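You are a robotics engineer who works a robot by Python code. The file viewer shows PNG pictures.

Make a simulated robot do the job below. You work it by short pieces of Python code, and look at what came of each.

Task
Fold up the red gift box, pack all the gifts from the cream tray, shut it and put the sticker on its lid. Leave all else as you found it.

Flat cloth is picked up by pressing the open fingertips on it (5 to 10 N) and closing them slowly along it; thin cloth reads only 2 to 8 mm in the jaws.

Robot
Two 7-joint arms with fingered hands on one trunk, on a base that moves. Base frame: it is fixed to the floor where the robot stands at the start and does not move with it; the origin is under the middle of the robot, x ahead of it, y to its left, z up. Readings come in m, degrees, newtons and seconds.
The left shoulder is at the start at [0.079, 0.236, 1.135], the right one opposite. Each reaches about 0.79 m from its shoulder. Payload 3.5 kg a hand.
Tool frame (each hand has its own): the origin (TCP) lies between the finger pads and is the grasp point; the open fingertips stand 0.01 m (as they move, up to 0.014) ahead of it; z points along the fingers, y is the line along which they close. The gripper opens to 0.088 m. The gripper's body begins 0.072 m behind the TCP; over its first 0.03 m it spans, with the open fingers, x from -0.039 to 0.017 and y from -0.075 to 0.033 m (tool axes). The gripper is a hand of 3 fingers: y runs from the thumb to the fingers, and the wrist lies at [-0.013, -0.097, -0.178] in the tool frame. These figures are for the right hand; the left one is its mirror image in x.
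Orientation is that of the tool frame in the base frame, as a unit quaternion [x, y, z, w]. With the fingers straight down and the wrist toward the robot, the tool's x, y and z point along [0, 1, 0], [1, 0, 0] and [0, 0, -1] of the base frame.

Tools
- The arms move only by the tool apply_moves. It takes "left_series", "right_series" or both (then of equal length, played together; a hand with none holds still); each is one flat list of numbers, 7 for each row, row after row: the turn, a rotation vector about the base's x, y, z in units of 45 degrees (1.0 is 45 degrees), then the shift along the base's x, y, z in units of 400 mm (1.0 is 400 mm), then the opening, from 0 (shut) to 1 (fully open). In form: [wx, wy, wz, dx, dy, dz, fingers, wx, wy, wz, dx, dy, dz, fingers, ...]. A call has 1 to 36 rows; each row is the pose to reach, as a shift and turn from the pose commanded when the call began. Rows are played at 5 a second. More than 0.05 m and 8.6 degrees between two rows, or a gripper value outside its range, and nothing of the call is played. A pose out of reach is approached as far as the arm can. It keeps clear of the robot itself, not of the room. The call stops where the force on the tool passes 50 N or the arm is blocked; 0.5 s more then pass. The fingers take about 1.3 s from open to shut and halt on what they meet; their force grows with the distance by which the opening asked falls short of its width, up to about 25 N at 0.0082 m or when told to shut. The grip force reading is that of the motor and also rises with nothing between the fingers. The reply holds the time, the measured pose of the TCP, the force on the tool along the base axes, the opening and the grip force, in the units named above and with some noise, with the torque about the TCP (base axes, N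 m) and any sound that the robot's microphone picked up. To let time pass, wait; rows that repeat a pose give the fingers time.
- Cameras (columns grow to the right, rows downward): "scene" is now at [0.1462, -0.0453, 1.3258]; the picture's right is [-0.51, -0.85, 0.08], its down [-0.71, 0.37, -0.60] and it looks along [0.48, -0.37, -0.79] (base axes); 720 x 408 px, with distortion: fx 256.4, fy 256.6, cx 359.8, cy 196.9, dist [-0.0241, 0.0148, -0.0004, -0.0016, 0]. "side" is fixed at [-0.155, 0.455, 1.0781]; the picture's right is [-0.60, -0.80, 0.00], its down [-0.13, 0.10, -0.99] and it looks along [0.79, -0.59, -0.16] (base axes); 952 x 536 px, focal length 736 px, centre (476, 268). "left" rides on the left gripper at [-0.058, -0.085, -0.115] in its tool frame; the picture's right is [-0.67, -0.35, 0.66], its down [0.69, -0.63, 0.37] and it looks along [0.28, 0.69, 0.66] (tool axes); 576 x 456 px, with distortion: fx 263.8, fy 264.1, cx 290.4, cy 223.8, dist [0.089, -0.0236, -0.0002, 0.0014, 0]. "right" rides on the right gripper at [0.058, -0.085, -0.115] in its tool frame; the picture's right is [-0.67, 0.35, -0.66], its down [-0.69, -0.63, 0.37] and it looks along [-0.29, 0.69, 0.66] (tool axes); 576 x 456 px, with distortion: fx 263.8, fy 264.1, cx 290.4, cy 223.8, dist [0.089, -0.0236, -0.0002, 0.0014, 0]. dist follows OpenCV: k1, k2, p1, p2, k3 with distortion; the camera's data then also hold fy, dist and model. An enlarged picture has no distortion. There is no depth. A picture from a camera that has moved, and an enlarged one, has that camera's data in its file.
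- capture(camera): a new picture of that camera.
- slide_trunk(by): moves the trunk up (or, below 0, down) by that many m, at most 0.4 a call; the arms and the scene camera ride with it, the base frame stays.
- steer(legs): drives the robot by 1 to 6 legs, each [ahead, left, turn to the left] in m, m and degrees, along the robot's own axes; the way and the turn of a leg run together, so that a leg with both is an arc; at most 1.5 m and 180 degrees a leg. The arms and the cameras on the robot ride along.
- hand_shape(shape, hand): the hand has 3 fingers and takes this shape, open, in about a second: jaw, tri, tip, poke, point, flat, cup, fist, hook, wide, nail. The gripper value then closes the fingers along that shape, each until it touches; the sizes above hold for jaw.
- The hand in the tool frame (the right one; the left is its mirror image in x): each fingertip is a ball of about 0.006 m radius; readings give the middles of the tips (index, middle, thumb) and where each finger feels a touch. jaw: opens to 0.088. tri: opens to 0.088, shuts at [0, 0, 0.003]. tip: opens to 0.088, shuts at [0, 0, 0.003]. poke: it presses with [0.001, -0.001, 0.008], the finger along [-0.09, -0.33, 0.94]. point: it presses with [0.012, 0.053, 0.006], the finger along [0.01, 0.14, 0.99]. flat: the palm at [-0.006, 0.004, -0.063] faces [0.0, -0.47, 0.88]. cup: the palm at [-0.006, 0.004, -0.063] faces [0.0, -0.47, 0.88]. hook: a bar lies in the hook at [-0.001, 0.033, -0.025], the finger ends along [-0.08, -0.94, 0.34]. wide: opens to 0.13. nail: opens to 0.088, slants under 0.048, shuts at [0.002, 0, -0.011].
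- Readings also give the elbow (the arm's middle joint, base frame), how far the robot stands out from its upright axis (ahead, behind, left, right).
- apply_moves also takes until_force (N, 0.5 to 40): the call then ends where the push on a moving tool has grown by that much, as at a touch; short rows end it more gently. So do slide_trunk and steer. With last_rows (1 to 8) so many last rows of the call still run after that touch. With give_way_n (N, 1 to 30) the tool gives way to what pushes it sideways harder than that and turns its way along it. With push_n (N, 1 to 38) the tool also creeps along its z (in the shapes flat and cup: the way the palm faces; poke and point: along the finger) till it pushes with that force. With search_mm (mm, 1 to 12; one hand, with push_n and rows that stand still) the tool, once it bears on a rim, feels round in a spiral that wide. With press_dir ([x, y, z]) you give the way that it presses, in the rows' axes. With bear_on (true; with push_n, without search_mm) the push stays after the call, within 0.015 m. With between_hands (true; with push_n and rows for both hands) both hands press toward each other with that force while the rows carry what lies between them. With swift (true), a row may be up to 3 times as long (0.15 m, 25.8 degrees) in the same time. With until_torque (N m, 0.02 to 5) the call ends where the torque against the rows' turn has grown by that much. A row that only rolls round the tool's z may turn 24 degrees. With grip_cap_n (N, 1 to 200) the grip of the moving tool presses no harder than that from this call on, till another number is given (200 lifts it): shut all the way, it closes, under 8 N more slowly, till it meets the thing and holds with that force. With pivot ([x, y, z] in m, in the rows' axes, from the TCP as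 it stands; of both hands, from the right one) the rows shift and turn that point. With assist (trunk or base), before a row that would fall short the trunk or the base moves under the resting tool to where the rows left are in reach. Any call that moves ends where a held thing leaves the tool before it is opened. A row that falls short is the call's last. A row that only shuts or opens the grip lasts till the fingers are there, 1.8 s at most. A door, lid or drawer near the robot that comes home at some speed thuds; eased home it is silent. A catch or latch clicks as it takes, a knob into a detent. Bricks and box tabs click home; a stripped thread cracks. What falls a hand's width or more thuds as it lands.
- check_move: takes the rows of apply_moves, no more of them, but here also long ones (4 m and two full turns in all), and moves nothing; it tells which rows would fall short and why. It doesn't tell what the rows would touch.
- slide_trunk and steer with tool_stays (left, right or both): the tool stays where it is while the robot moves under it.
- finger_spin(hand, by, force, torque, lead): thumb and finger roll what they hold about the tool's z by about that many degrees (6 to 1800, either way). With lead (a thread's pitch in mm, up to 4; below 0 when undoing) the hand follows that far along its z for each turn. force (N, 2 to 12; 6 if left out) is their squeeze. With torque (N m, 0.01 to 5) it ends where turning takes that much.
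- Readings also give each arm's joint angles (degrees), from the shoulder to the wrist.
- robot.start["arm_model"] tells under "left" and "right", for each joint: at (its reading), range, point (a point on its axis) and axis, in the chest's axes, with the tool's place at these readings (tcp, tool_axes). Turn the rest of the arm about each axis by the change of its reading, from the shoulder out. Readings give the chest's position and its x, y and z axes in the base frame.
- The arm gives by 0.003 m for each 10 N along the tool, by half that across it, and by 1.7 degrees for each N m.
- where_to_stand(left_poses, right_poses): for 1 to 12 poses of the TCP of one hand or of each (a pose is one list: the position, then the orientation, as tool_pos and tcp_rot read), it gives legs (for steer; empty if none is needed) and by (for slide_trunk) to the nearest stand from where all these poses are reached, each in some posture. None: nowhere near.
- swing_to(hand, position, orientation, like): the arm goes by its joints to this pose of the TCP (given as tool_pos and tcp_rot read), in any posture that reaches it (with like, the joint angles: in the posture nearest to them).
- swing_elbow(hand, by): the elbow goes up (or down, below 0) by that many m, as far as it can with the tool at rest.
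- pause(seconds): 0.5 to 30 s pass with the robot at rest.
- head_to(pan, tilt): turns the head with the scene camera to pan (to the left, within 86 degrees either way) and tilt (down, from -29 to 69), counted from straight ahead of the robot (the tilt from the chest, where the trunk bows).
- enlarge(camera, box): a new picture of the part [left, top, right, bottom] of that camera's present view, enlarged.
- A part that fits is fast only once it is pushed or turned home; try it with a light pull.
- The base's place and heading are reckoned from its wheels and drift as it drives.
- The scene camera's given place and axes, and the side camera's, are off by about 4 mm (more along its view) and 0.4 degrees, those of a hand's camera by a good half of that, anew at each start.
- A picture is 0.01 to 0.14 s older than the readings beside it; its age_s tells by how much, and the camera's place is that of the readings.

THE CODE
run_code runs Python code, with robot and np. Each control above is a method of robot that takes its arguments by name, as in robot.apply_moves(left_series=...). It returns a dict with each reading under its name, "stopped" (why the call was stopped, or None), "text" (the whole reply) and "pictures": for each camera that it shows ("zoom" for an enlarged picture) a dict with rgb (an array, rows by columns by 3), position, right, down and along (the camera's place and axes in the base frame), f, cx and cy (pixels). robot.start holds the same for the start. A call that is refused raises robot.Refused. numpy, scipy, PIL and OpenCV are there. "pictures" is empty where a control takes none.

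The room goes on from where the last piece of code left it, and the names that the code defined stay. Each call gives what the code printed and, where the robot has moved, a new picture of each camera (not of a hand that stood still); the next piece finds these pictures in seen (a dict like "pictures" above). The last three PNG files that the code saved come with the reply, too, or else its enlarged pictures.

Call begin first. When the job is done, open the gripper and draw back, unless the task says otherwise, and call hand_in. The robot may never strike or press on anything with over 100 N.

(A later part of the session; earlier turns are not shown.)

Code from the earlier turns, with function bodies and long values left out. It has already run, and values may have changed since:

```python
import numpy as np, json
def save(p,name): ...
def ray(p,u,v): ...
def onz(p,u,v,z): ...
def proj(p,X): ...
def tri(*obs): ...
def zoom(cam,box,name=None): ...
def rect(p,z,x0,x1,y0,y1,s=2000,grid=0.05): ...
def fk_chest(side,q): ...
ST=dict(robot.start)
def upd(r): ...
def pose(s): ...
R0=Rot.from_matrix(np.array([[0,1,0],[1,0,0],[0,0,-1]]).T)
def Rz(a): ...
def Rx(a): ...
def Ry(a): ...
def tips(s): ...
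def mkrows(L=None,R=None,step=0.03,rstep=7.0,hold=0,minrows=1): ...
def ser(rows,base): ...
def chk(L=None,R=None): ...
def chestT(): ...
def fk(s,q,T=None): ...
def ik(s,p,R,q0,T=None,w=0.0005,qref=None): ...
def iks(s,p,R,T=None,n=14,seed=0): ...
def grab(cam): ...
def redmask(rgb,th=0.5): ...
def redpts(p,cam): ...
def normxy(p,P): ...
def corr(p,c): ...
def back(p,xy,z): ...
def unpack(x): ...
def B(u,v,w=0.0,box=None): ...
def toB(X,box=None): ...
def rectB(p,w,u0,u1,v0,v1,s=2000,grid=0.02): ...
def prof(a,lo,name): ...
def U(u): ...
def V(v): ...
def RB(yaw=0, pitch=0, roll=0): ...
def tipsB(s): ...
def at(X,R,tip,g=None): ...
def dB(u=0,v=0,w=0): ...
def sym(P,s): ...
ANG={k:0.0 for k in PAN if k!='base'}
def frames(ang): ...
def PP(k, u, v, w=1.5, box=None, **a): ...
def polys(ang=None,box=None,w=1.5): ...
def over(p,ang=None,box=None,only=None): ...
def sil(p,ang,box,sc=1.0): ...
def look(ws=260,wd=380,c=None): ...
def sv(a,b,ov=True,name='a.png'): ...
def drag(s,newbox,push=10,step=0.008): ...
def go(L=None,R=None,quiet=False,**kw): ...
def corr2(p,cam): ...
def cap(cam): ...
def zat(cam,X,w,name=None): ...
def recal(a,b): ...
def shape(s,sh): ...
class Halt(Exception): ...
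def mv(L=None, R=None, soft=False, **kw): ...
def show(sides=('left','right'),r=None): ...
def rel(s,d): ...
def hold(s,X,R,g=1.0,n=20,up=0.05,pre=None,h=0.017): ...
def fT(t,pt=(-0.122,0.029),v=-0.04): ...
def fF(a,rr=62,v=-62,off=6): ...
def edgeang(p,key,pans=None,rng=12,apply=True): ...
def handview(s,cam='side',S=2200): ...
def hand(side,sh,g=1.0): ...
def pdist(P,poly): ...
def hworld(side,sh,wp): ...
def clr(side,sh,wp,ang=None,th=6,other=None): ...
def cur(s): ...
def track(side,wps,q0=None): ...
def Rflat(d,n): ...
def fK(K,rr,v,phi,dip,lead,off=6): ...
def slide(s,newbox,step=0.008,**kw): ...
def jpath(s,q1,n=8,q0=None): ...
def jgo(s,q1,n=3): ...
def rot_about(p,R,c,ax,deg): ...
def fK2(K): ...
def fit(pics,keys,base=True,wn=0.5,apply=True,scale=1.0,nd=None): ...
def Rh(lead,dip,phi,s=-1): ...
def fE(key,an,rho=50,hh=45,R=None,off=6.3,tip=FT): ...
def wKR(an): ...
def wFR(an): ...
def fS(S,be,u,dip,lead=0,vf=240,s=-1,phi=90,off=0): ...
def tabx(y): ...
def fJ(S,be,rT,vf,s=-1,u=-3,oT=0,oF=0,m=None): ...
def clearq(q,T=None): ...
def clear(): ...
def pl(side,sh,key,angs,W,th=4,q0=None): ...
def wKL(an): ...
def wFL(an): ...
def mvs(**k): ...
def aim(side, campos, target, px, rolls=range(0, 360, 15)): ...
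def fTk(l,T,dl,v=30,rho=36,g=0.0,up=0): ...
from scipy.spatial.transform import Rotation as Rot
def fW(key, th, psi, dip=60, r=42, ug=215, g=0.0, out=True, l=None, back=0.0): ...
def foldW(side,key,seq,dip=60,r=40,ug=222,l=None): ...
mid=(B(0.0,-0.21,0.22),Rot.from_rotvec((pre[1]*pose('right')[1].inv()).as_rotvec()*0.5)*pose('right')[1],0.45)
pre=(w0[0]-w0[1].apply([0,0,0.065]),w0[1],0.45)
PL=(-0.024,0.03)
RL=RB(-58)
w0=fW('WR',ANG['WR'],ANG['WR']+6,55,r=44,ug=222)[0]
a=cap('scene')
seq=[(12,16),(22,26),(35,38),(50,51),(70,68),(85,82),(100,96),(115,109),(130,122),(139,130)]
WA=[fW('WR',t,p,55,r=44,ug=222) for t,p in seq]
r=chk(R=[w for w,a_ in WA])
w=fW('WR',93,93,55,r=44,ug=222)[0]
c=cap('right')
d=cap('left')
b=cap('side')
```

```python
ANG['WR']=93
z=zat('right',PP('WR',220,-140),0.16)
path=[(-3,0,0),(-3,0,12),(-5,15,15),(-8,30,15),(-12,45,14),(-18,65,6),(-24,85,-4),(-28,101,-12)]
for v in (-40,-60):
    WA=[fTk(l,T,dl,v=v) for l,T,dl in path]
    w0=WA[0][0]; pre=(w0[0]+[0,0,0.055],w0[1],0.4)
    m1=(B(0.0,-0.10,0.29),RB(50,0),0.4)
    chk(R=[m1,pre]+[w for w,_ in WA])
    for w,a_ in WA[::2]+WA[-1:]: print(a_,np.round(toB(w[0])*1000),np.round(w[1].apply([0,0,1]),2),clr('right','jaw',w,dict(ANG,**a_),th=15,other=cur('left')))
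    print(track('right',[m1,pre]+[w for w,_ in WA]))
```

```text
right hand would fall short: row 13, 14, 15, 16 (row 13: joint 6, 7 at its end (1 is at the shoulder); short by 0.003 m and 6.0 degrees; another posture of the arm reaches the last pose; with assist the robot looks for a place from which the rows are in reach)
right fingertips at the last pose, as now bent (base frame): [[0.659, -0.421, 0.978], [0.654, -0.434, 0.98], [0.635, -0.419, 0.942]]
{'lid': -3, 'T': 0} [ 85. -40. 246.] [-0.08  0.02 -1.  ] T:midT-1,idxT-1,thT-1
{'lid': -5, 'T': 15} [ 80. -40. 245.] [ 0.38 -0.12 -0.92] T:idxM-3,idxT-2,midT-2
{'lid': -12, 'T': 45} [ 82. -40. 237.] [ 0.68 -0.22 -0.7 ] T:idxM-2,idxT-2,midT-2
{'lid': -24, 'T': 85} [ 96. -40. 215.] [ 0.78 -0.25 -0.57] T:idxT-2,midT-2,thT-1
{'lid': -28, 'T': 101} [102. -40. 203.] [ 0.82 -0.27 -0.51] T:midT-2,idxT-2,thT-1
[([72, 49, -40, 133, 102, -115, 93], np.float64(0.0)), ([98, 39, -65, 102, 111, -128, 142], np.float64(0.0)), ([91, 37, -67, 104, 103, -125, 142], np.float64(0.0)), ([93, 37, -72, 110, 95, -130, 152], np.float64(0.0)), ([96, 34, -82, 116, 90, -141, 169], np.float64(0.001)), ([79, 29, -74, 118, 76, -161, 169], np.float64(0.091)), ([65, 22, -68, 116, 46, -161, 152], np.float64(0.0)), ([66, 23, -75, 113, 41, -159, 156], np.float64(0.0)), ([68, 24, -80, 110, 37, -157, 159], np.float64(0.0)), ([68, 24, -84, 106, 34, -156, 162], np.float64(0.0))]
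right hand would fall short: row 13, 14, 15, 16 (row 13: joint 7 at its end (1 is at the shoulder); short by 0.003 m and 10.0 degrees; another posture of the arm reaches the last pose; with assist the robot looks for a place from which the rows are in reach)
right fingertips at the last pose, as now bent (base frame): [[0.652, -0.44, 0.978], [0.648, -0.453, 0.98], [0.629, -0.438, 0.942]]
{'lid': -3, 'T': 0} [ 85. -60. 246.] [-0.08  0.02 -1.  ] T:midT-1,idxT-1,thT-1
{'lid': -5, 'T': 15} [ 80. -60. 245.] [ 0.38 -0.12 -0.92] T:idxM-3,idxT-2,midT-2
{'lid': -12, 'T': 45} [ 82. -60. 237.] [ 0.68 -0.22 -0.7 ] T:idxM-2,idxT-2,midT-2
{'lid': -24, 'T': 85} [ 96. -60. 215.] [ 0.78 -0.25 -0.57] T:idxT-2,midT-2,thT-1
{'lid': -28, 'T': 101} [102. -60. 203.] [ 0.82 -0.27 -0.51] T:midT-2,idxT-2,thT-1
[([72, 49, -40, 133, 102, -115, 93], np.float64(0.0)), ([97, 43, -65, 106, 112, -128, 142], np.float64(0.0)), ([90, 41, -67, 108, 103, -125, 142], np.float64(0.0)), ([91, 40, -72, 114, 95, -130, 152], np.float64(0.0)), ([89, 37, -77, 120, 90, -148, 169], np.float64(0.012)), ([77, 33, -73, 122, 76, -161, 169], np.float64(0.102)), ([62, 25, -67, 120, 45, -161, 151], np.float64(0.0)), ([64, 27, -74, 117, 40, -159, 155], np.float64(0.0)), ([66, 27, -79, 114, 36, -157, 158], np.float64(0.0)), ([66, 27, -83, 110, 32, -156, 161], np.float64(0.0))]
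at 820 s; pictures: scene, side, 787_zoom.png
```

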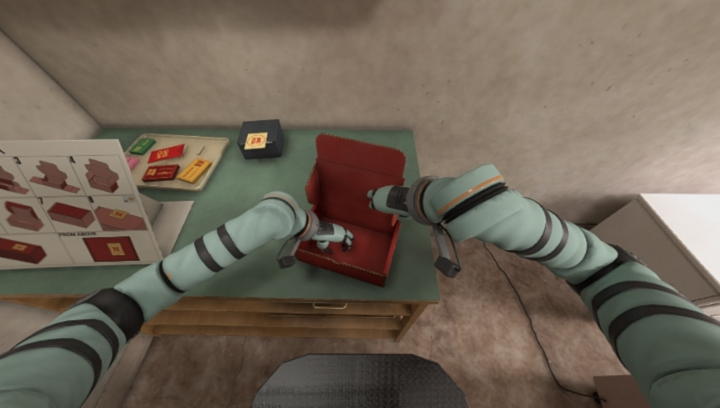

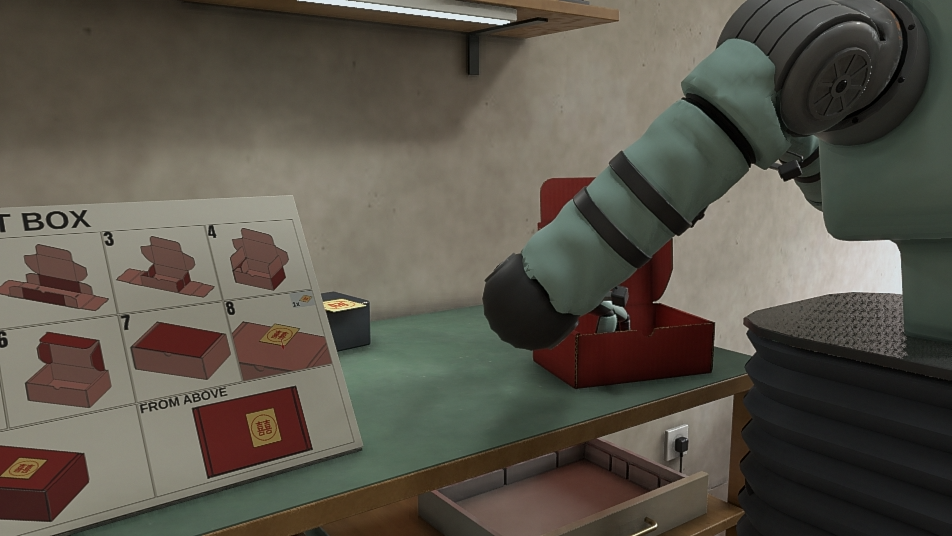

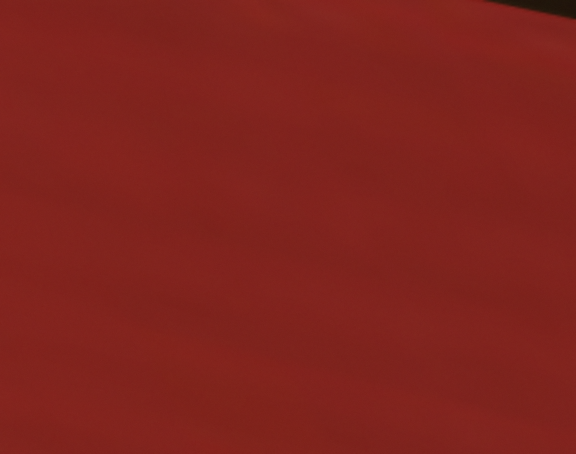

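```python
def fT2(l,T,dl,v=-30,rho=38,lean=30,out=False,g=0.0):
    an={'lid':l,'T':T}; X=PP('T',276+rho,v,1.5,**an)
    a={'lid':l,'T':T+dl}
    o=PP('T',276,0,1.5,**a); rad=PP('T',376,0,1.5,**a)-o; rad/=np.linalg.norm(rad)
    lat=PP('T',276,100,1.5,**a)-o; lat/=np.linalg.norm(lat)
    nin=PP('T',276,0,101.5,**a)-o; nin/=np.linalg.norm(nin)
    z=-rad*np.cos(np.radians(lean))+lat*np.sin(np.radians(lean))
    y=nin if out else -nin
    R=Rot.from_matrix(np.c_[np.cross(y,z),y,z])
    return (X-R.apply([0,0,0.002]),R,g),an
path=[(-3.5,0,0),(-3.5,0,6),(-5,15,6),(-8,30,5),(-12,45,3),(-17,65,0),(-22,85,-4),(-26,105,-8)]
for out in (False,True):
  for lean in (25,45):
    WA=[fT2(l,T,dl,v=-35,lean=lean,out=out) for l,T,dl in path]
    w0=WA[0][0]; pre=(w0[0]-w0[1].apply([0,0,0.06]),w0[1],0.4)
    m1=(B(0.03,-0.13,0.30),Rot.from_rotvec((pre[1]*pose('right')[1].inv()).as_rotvec()*0.5)*pose('right')[1],0.4)
    print('==',out,lean)
    chk(R=[m1,pre]+[w for w,_ in WA])
    for w,a_ in WA[4::3]: print(a_,np.round(toB(w[0])*1000),clr('right','jaw',w,dict(ANG,**a_),th=15,other=cur('left')))
    tr=track('right',[m1,pre]+[w for w,_ in WA]); print([t[0] for t in tr[1::4]])
```

```text
== False 25
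every row is in reach
right fingertips at the last pose, as now bent (base frame): [[0.648, -0.412, 0.98], [0.649, -0.426, 0.979], [0.633, -0.412, 0.94]]
{'lid': -12, 'T': 45} [ 82. -36. 239.] T:idxT-2,midT-1,thT+0
{'lid': -26, 'T': 105} [ 94. -36. 202.] T:midT-2,idxT-1,thT-1
[[72, 44, -40, 118, 92, -121, 140], [64, 37, -59, 127, 45, -120, 143], [65, 35, -92, 111, -9, -122, 156]]
== False 45
every row is in reach
right fingertips at the last pose, as now bent (base frame): [[0.647, -0.412, 0.981], [0.652, -0.424, 0.979], [0.633, -0.412, 0.94]]
{'lid': -12, 'T': 45} [ 82. -36. 238.] T:idxT-2,midT-1,thT+0
{'lid': -26, 'T': 105} [ 95. -36. 202.] T:midT-2,idxT-1,thT-1 WR:thC+10,palm+13
[[47, 34, -19, 127, 74, -111, 128], [40, 33, -41, 130, 18, -84, 117], [37, 38, -62, 110, -57, -64, 141]]
== True 25
right hand would fall short: row 8 (row 8: joint 5 at its end (1 is at the shoulder); short by 0.01 m and 5.0 degrees; another posture of the arm reaches the last pose; with assist the robot looks for a place from which the rows are in reach)
right fingertips at the last pose, as now bent (base frame): [[0.635, -0.417, 0.939], [0.633, -0.403, 0.941], [0.648, -0.417, 0.981]]
{'lid': -12, 'T': 45} [ 82. -36. 239.] T:idxT-2,midT-1,thT-1
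{'lid': -26, 'T': 105} [ 94. -36. 202.] T:midT-2,idxT-1,idxD+0
[[77, 32, -31, 72, 161, -136, -56], [68, 25, -29, 92, 130, -136, -58], [52, 22, -39, 116, 71, -127, -74]]
== True 45
every row is in reach
right fingertips at the last pose, as now bent (base frame): [[0.637, -0.416, 0.939], [0.63, -0.404, 0.942], [0.648, -0.417, 0.981]]
{'lid': -12, 'T': 45} [ 82. -36. 238.] T:idxT-2,midT-1,thT-1
{'lid': -26, 'T': 105} [ 95. -36. 202.] T:midT-2,idxT-1,thT+0 WR:idxP+3,palm+6
[[64, 32, -18, 77, 161, -133, -69], [56, 21, -15, 97, 126, -133, -78], [38, 13, -21, 118, 70, -118, -113]]
at 820 s; pictures: scene, side
```

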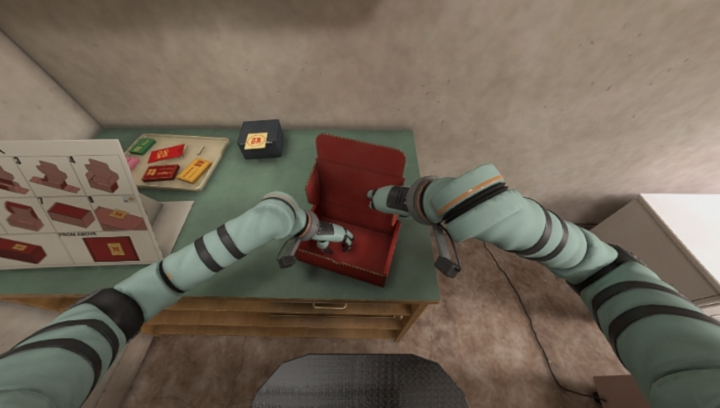

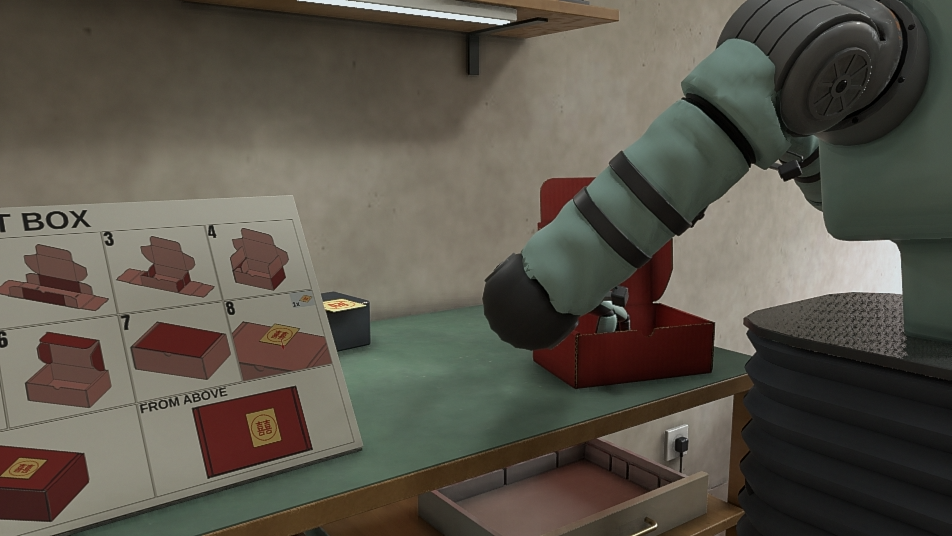

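```python
ANG['lid']=-3.8
path=[(-3.8,0,0),(-4,6,5),(-5,15,6),(-8,30,5),(-12,45,3),(-15,58,1),(-18,72,-1),(-22,88,-4),(-26,106,-7)]
WA=[fT2(l,T,dl,v=-35,lean=35) for l,T,dl in path]
w0=WA[0][0]; pre=(w0[0]-w0[1].apply([0,0,0.06]),w0[1],0.4)
m0=(B(-0.01,-0.11,0.26),pose('right')[1],0.4)
m1=(B(0.02,-0.11,0.31),Rot.from_rotvec((pre[1]*pose('right')[1].inv()).as_rotvec()*0.5)*pose('right')[1],0.4)
r=chk(R=[m0,m1,pre]+[w for w,_ in WA]); assert 'every row' in r['text']
for w in (m0,m1,pre,(w0[0],w0[1],0.4)): print(clr('right','jaw',w,ANG,th=25,other=cur('left')))
go(R=[m0,m1,pre])
c=cap('right')
go(R=[(w0[0],w0[1],0.4)])
mv(R=[(w0[0],w0[1],0.0)],minrows=6,hold=2,grip_cap_n=18)
a=cap('scene'); b=cap('side'); sv(a,b,True)
```

```text
every row is in reach
right fingertips at the last pose, as now bent (base frame): [[0.647, -0.411, 0.98], [0.65, -0.425, 0.979], [0.634, -0.412, 0.939]]


T:midT+22
T:idxT+15,thT+17,midT+17
R tips [[116, -66, 295], [116, -78, 286], [68, -72, 297]] F [ 0.4  0.  -0.3] op 0.0329 gf 0.1 q [60, 41, -29, 123, 84, -116, 135] 
R tips [[109, -30, 246], [109, -42, 237], [62, -36, 248]] F [0.2 0.3 0.3] op 0.0329 gf 0.1 q [57, 34, -35, 120, 72, -112, 134] 
  > right_touch: [[0.0019, 0.0026, 0.0013], [-0.0081, 0.0038, 0.0019], [0.0008, -0.0009, 0.0007]]
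R tips [[93, -34, 247], [94, -42, 241], [84, -35, 248]] F [1.6 1.  2.1] op 0.0055 gf 17.8 q [57, 34, -35, 120, 71, -112, 134]
at 829 s; pictures: scene, right, side, a.png
```

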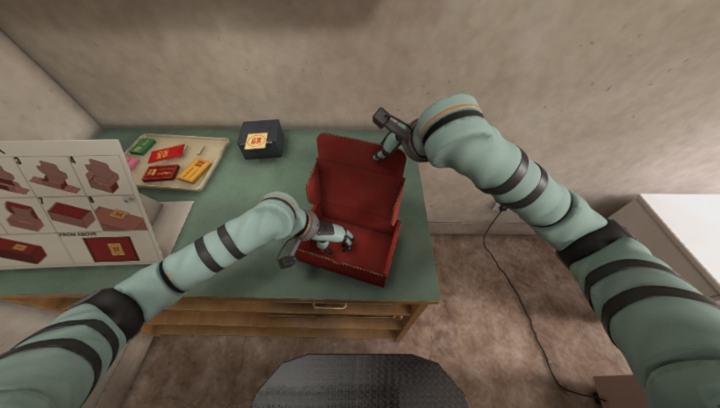

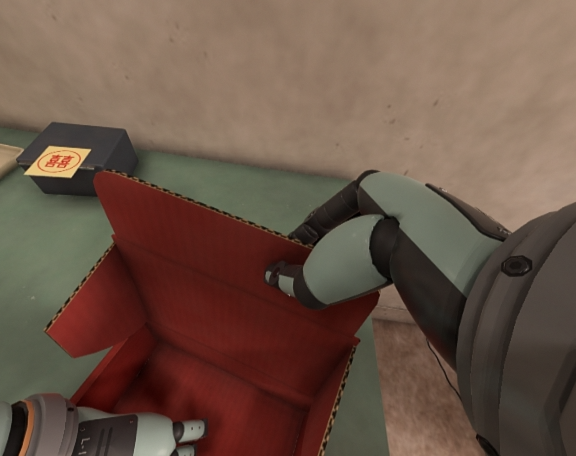

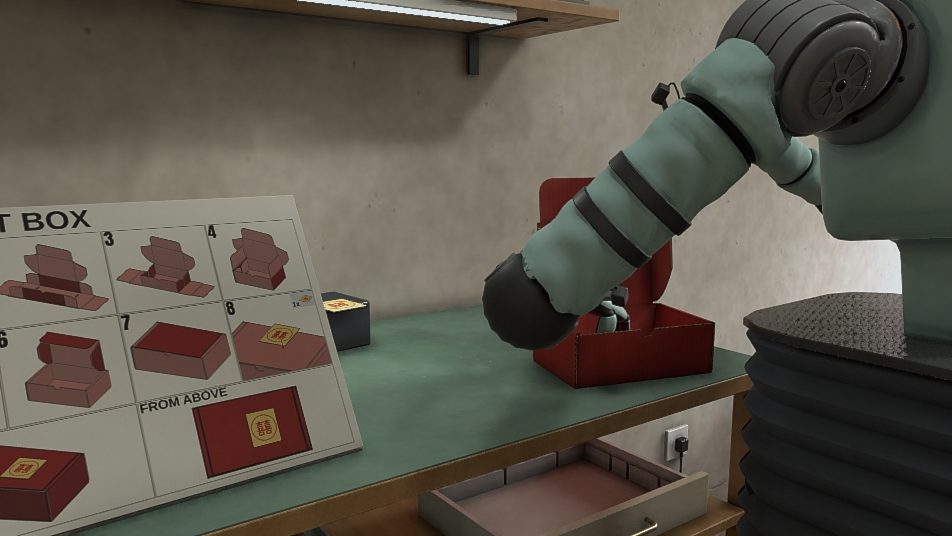

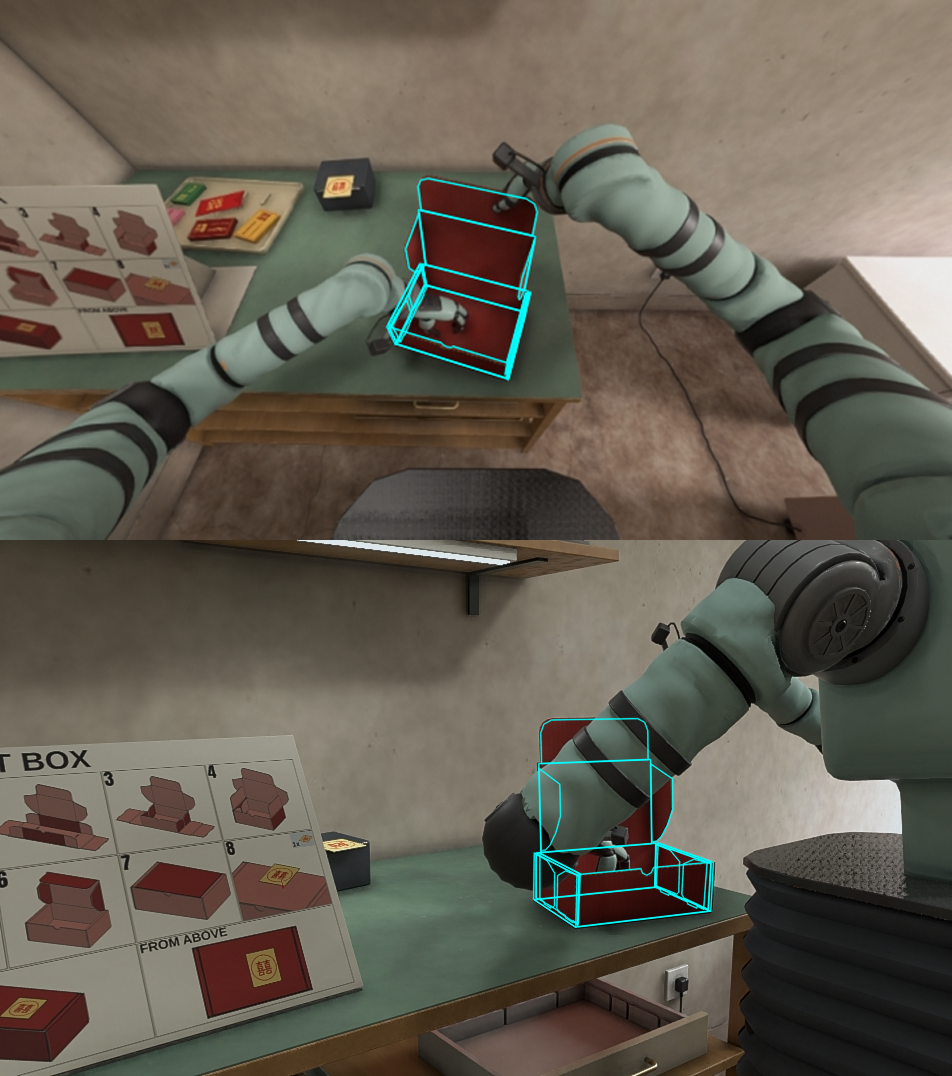

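```python
def foldT(seq):
    for l,T,dl in seq:
        w,a=fT2(l,T,dl,v=-35,lean=35)
        mv(R=[w],step=0.006,rstep=4,quiet=True)
        print(l,T,dl,'F',np.round(ST['right_wrist_force'],1),'M',np.round(ST['right_moment'],2),'op',ST['right_opening'],'other',np.round(ST['left_wrist_force'],1),'elb',ST['right_elbow'])
        ANG.update(a)
        if np.linalg.norm(ST['right_wrist_force'])>14: raise Halt('force')
foldT(path[1:])
a=cap('scene'); b=cap('side'); sv(a,b,True)
```

```text
-4 6 5 F [-1.5 -1.9  0. ] M [ 0.01  0.07 -0.09] op 0.0052 other [ 0.6 -1.  23.4] elb [0.4234, -0.7252, 0.9983]
-5 15 6 F [ 0.4 -0.4  4.9] M [-0.01  0.04  0.01] op 0.0054 other [ 2.7 -1.9 23.1] elb [0.4187, -0.7322, 0.9891]
-8 30 5 F [-1.6 -3.4  5.7] M [ 0.09  0.06 -0.09] op 0.0052 other [ 1.2 -1.5 22.3] elb [0.4085, -0.7364, 0.9832]
-12 45 3 F [ 0.7  1.7 16.9] M [-0.02  0.06  0.06] op 0.0056 other [ 1.9 -2.8 21.7] elb [0.4057, -0.7466, 0.9853]
Traceback (most recent call last):
  File "code112", line 8, in <module>
    foldT(path[1:])
    ~~~~~^^^^^^^^^^
  File "code112", line 7, in foldT
    if np.linalg.norm(ST['right_wrist_force'])>14: raise Halt('force')
                                                   ^^^^^^^^^^^^^^^^^^^
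Halt: force
at 834 s; pictures: scene, right, side
```

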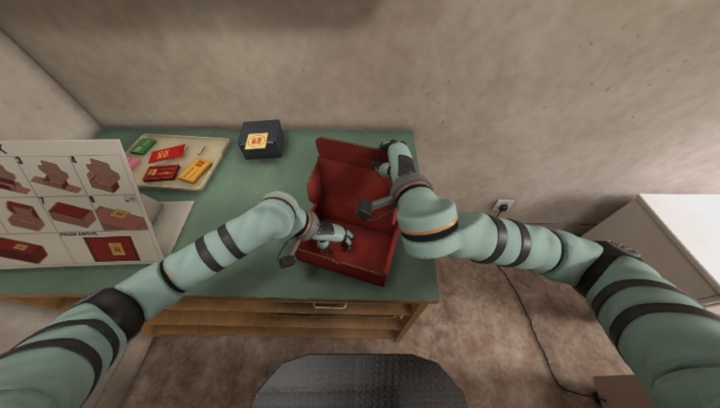

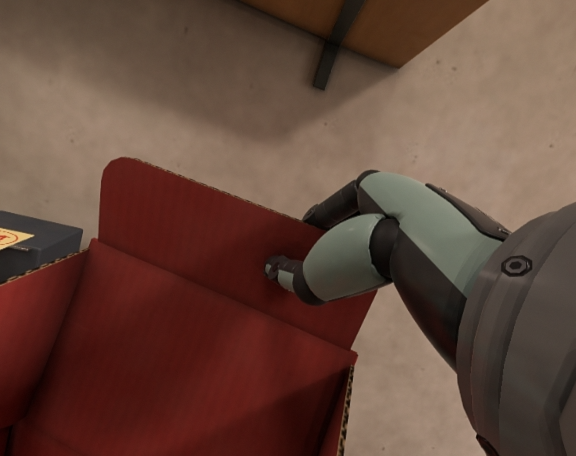

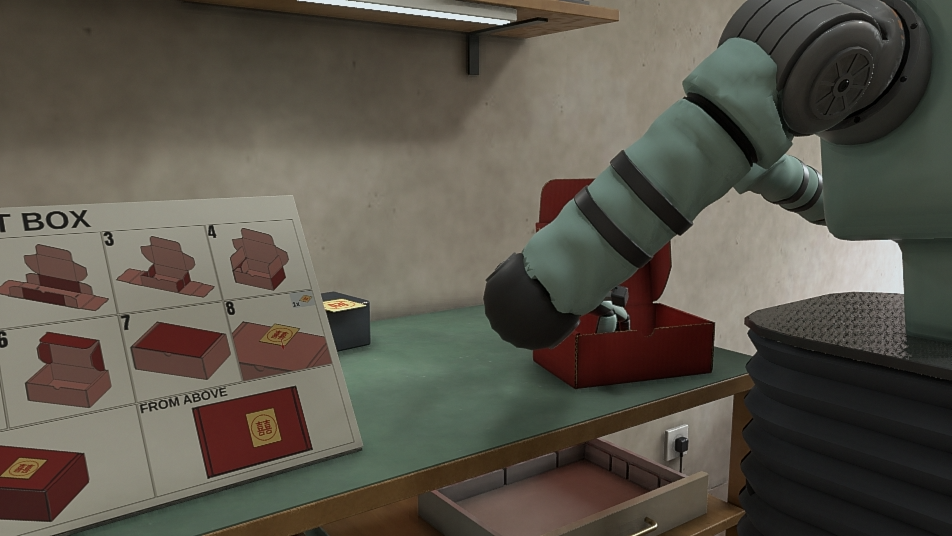

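```python
r=robot.pause(seconds=0.6); upd(r); print(r['right_mean force'],r['right_moment'],r['left_mean force'],r.get('right_touch'))
c=cap('right'); b=cap('side'); a=cap('scene')
print(tipsB('right'))
print(edgeang(c,'T',apply=False))
save(np.hstack([over(c,only=['lid','T','WL','WR','K']),over(b)[:456,350:926]]),'a.png')
```

```text
[1.25, 1.81, 16.95] [-0.03, 0.07, 0.0] [1.7, -2.73, 21.81] [[0.0049, 0.0072, 0.0018], [-0.0082, 0.0031, -0.0005], [0.0017, 0.002, 0.0006]]
[[ 88.1 -33.  246.6]
 [ 90.5 -43.4 239.6]
 [ 78.7 -35.7 242.1]]
T edge angle 56.5 score 3.1
56.5
at 834 s; pictures: scene, side, a.png
```

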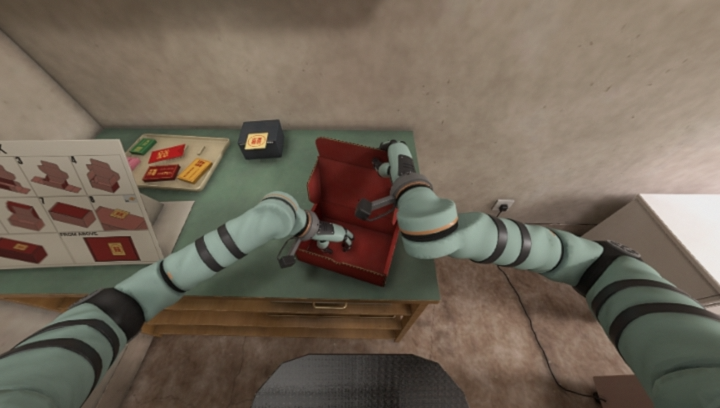

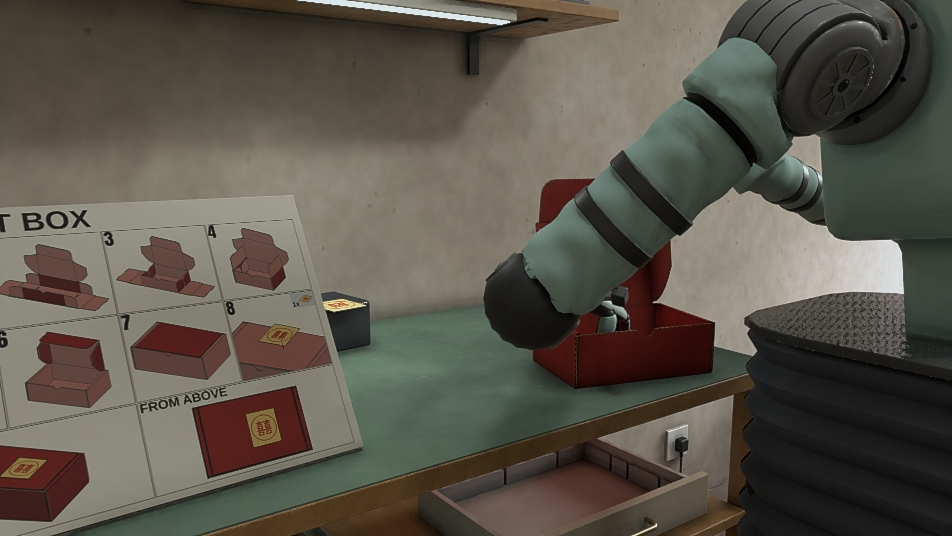

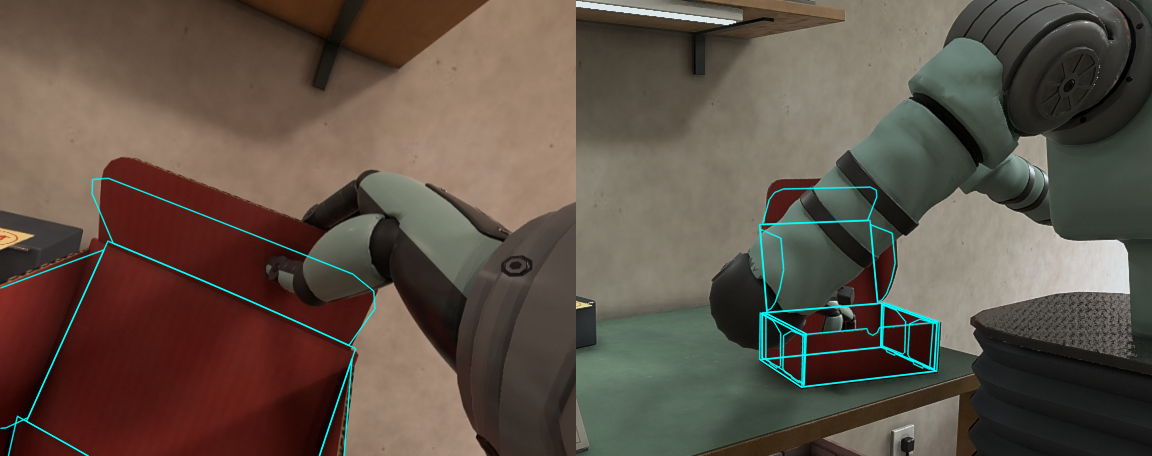

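```python
def foldT(seq,lim=26):
    for l,T,dl in seq:
        w,a=fT2(l,T,dl,v=-35,lean=35)
        mv(R=[w],step=0.006,rstep=4,quiet=True)
        print(l,T,dl,'F',np.round(ST['right_wrist_force'],1),'M',np.round(ST['right_moment'],2),'op',ST['right_opening'],'other',np.round(ST['left_wrist_force'],1),np.round(toB(ST['right_tool_pos'])*1000))
        ANG.update(a)
        if np.linalg.norm(ST['right_wrist_force'])>lim: raise Halt('force')
foldT([(-13,50,8),(-14,55,8),(-16,62,6),(-18,72,2)])
c=cap('right'); b=cap('side')
save(np.hstack([over(c,only=['lid','T','WL','WR','K']),over(b)[:456,350:926]]),'a.png')
```

```text
-13 50 8 F [ 0.7  1.1 16.1] M [-0.15  0.02  0.04] op 0.0073 other [ 1.1 -2.1 21.6] [ 82. -38. 236.]
-14 55 8 F [-1.  -5.8 13.3] M [ 0.   -0.01  0.02] op 0.0059 other [ 2.1 -0.1 21.7] [ 83. -36. 233.]
-16 62 6 F [-0.3 -3.6 14.4] M [ 0.01 -0.08 -0.02] op 0.0062 other [ 2.5 -1.  20.8] [ 83. -36. 231.]
-18 72 2 F [-0.2 -3.7 11.1] M [-0.03 -0.11 -0.01] op 0.0066 other [ 2.3 -1.6 20.7] [ 85. -35. 222.]
at 837 s; pictures: scene, right, side, a.png
```

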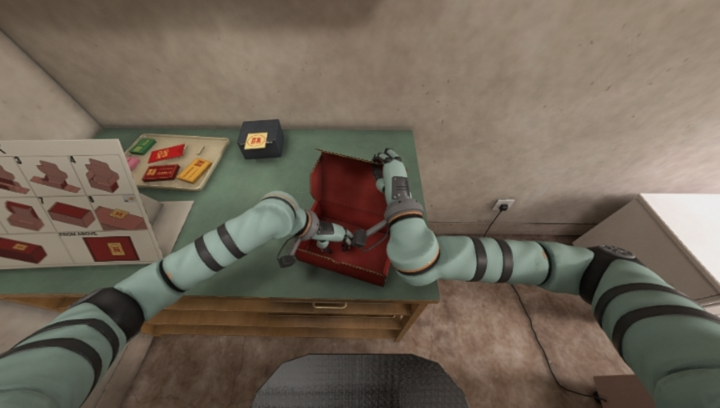

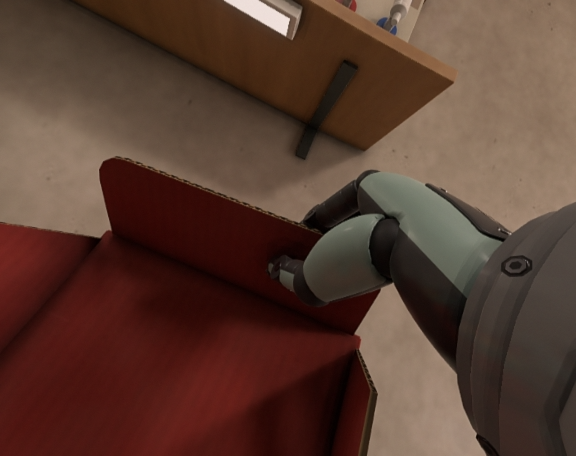

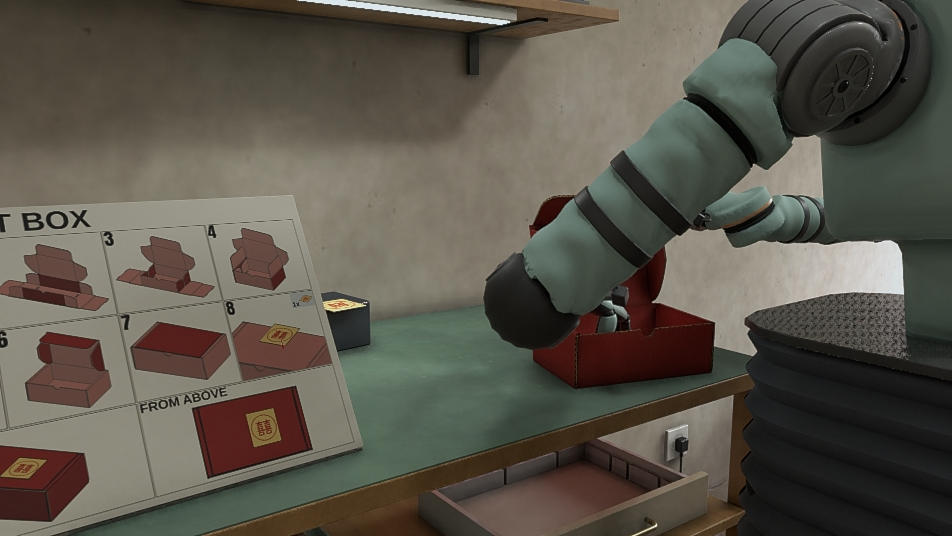

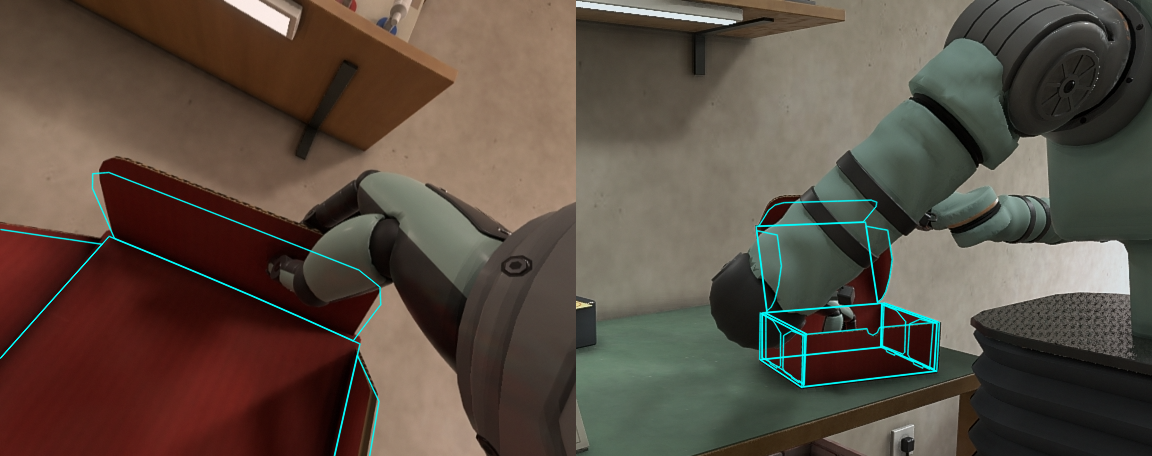

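```python
foldT([(-20,82,-1),(-22,92,-3),(-25,104,-5)])
c=cap('right'); b=cap('side'); a=cap('scene')
ANG['T']=97
print(fit([b,a],['lid','T'],base=False,apply=False))
save(np.hstack([over(c,only=['lid','T','WL','WR','K']),over(b)[:456,350:926]]),'a.png')
```

```text
-20 82 -1 F [ 0.1 -3.4  9.4] M [-0.05 -0.08 -0.01] op 0.0066 other [ 0.6 -2.2 20.2] [ 87. -35. 220.]
-22 92 -3 F [ 0.7 -0.2  7.3] M [-0.03 -0.11  0.01] op 0.0068 other [ 0.4 -2.4 22. ] [ 88. -36. 213.]
-25 104 -5 F [0.9 1.2 6.6] M [-0.05 -0.07  0.02] op 0.0065 other [ 0.3 -1.1 21.4] [ 92. -36. 202.]
box [  0.5597  -0.3512 -18.    ] {'lid': -28.8, 'T': 137.0}
({'F': np.float64(89.5), 'K': np.float64(88.4375), 'lid': np.float64(-28.75), 'T': np.float64(137.0), 'FL': 90, 'KL': 90, 'WL': 93, 'SL': 90, 'ML': 90, 'IL': 90, 'FR': 90, 'KR': 90, 'WR': 93, 'SR': 90, 'MR': 90, 'IR': 90}, [np.float64(0.5597499999999999), np.float64(-0.35124999999999995), np.float64(-18.0)])
at 840 s; pictures: scene, right, side, a.png
```

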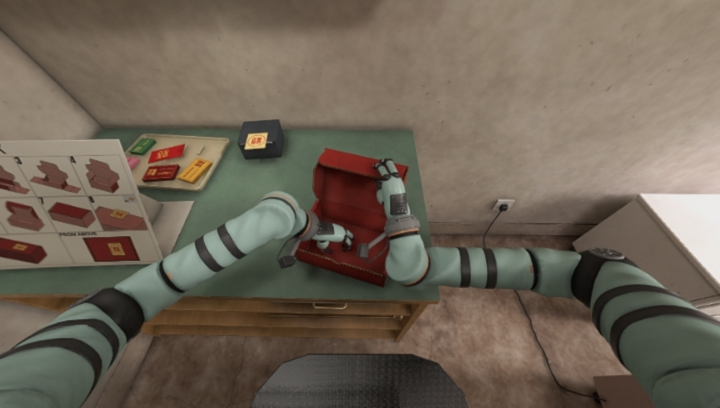

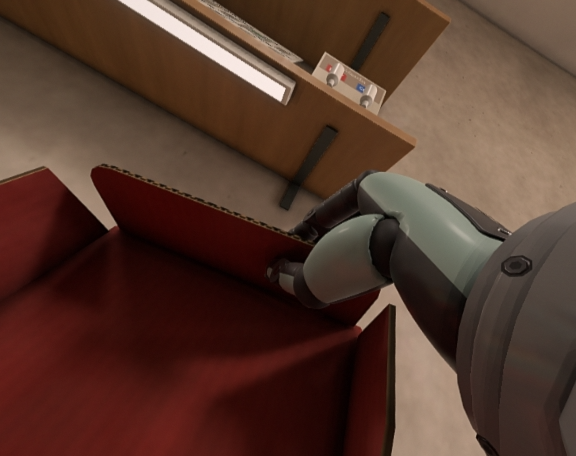

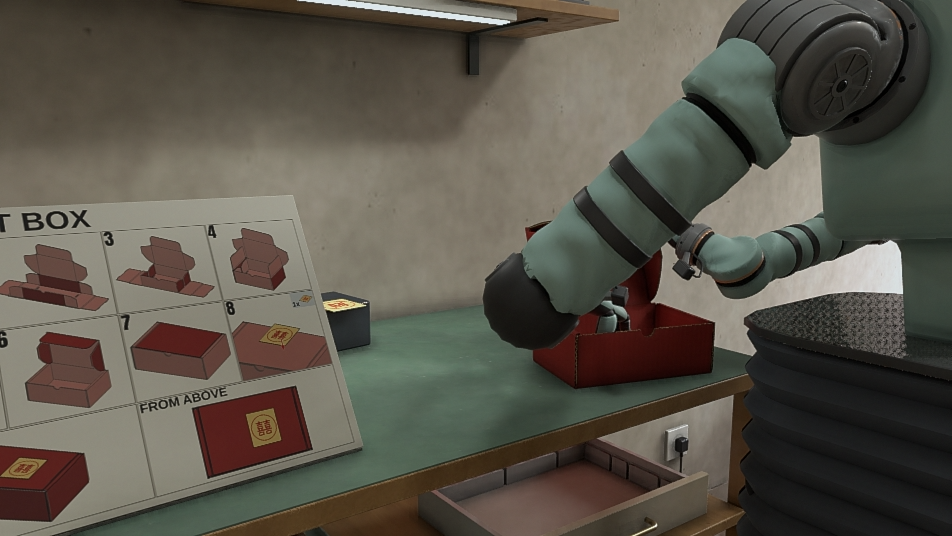

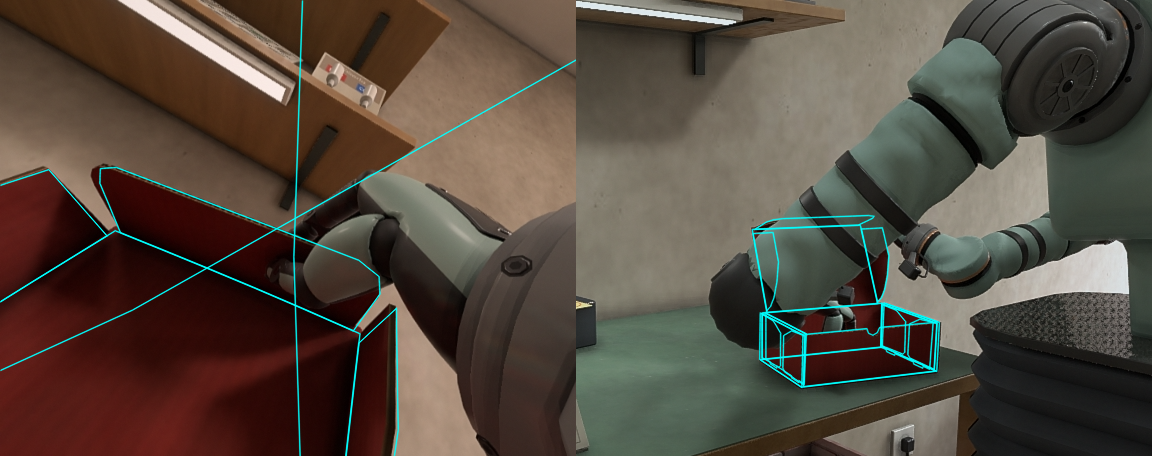

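```python
foldT([(-23,92,-3),(-21,80,-1),(-19,69,0)])
w=fT2(-19,69,0,v=-35,lean=35)[0]
mv(R=[(w[0],w[1],0.35)],minrows=4,hold=1,quiet=True)
go(R=[(w[0]-w[1].apply([0,0,0.06]),w[1],0.35)])
go(L=[(B(*PL,0.05),RL,0.4)])
go(L=[(B(*PL,0.125),RL,0.4)])
go(L=[(B(-0.05,0.10,0.2),RL,0.4),(np.array([0.50,-0.10,1.0]),Rz(-80)*R0,0.5)])
upd(robot.swing_elbow(hand='left',by=0.08))
a=cap('scene'); b=cap('side'); c=cap('right')
fit([a,b],['lid','T'],base=True,scale=0.5)
sv(a,b,True)
```

```text
-23 92 -3 F [1.4 2.8 3.5] M [-0.05 -0.03  0.02] op 0.0062 other [ 0.8 -2.9 22.1] [ 90. -37. 210.]
-21 80 -1 F [0.9 3.  2.4] M [-0.03  0.01  0.02] op 0.006 other [-0.2 -2.6 21.7] [ 90. -38. 217.]
-19 69 0 F [-1.  -1.6  1.7] M [-0.03 -0.02  0.  ] op 0.0061 other [ 0.8 -1.4 22.3] [ 90. -36. 226.]
R tips [[67, -65, 278], [72, -76, 272], [38, -69, 244]] F [-0.4  0.7 -0.6] op 0.0326 gf 0.0 q [47, 42, -62, 138, -2, -101, 128] 
STOPPED: stopped in row 3 (left hand): the held thing left the tool; the commanded pose is now the measured o
L tips [[-15, 9, 24], [-3, 15, 24], [-36, 51, 24]] F [ 0.6 -0.1  0.6] op 0.0345 gf 0.1 q [38, 38, -45, 107, 82, -74, -1] clr 0.20
Traceback (most recent call last):
  File "code116", line 5, in <module>
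    go(L=[(B(*PL,0.05),RL,0.4)])
    ~~^^^^^^^^^^^^^^^^^^^^^^^^^^
  File "code27", line 3, in go
    r=mv(L=L,R=R,quiet=True,hold=kw.pop('hold',1),**kw)
  File "code29", line 9, in mv
    raise Halt(r.get('stopped') or 'out of reach')
Halt: stopped in row 3 (left hand): the held thing left the tool; the commanded pose is now the measured one
at 846 s; pictures: scene, right, left, side
```

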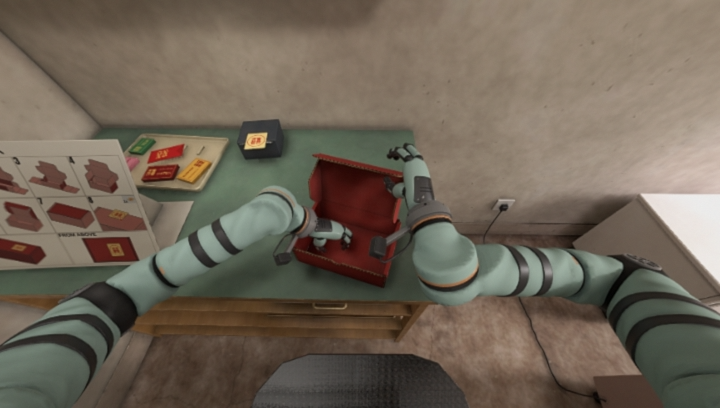

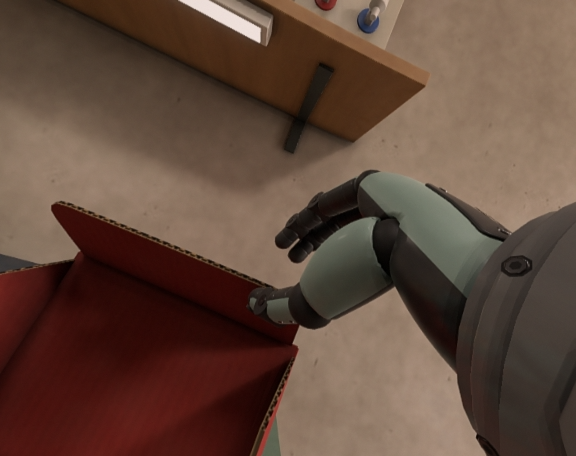

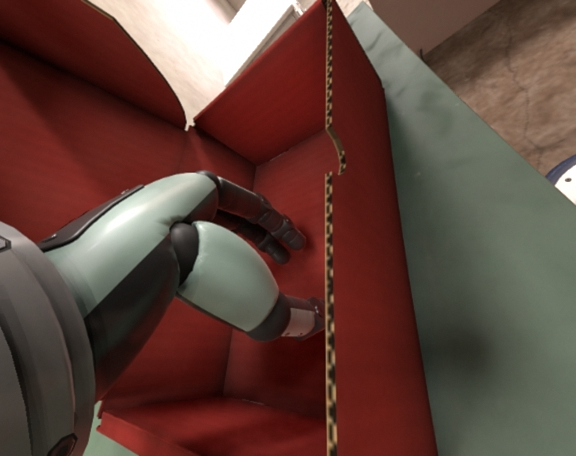

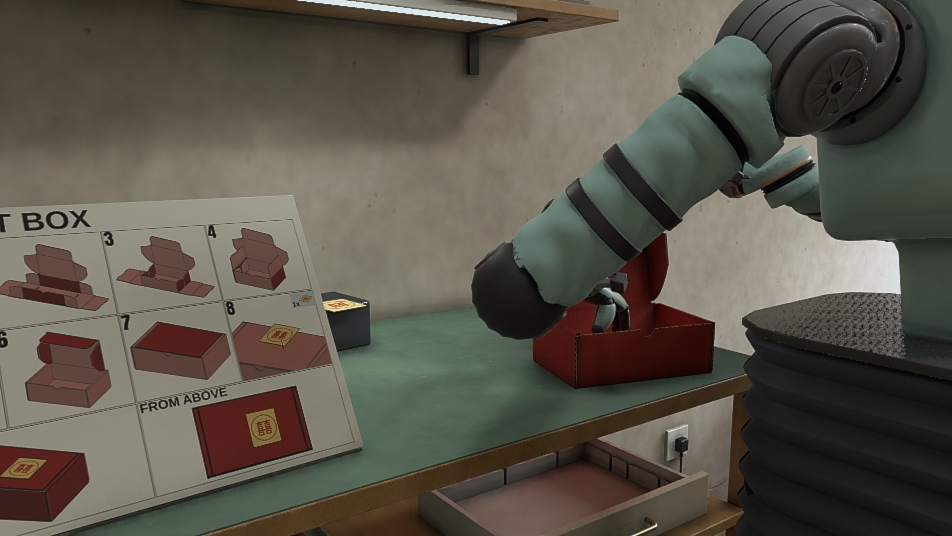

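```python
go(L=[(B(*PL,0.125),RL,0.4)])
go(L=[(B(-0.05,0.10,0.2),RL,0.4),(np.array([0.50,-0.10,1.0]),Rz(-80)*R0,0.5)])
upd(robot.swing_elbow(hand='left',by=0.08))
a=cap('scene'); b=cap('side'); c=cap('right')
fit([a,b],['lid','T'],base=True,scale=0.5)
sv(a,b,True)
```

```text
L tips [[-16, 8, 120], [-4, 15, 121], [-38, 50, 121]] F [1.  0.6 0.6] op 0.0345 gf 0.0 q [48, 44, -42, 117, 92, -82, 13] clr 0.19
L tips [[-127, 191, 237], [-115, 198, 238], [-149, 243, 238]] F [-0.2 -0.5  0.4] op 0.0429 gf 0.1 q [22, 85, -4, 123, 138, -85, -16] clr 0.22
box [  0.5575  -0.3487 -17.9   ] {'lid': -12.8, 'T': 62.2}
at 853 s; pictures: scene, left, side, a.png
```

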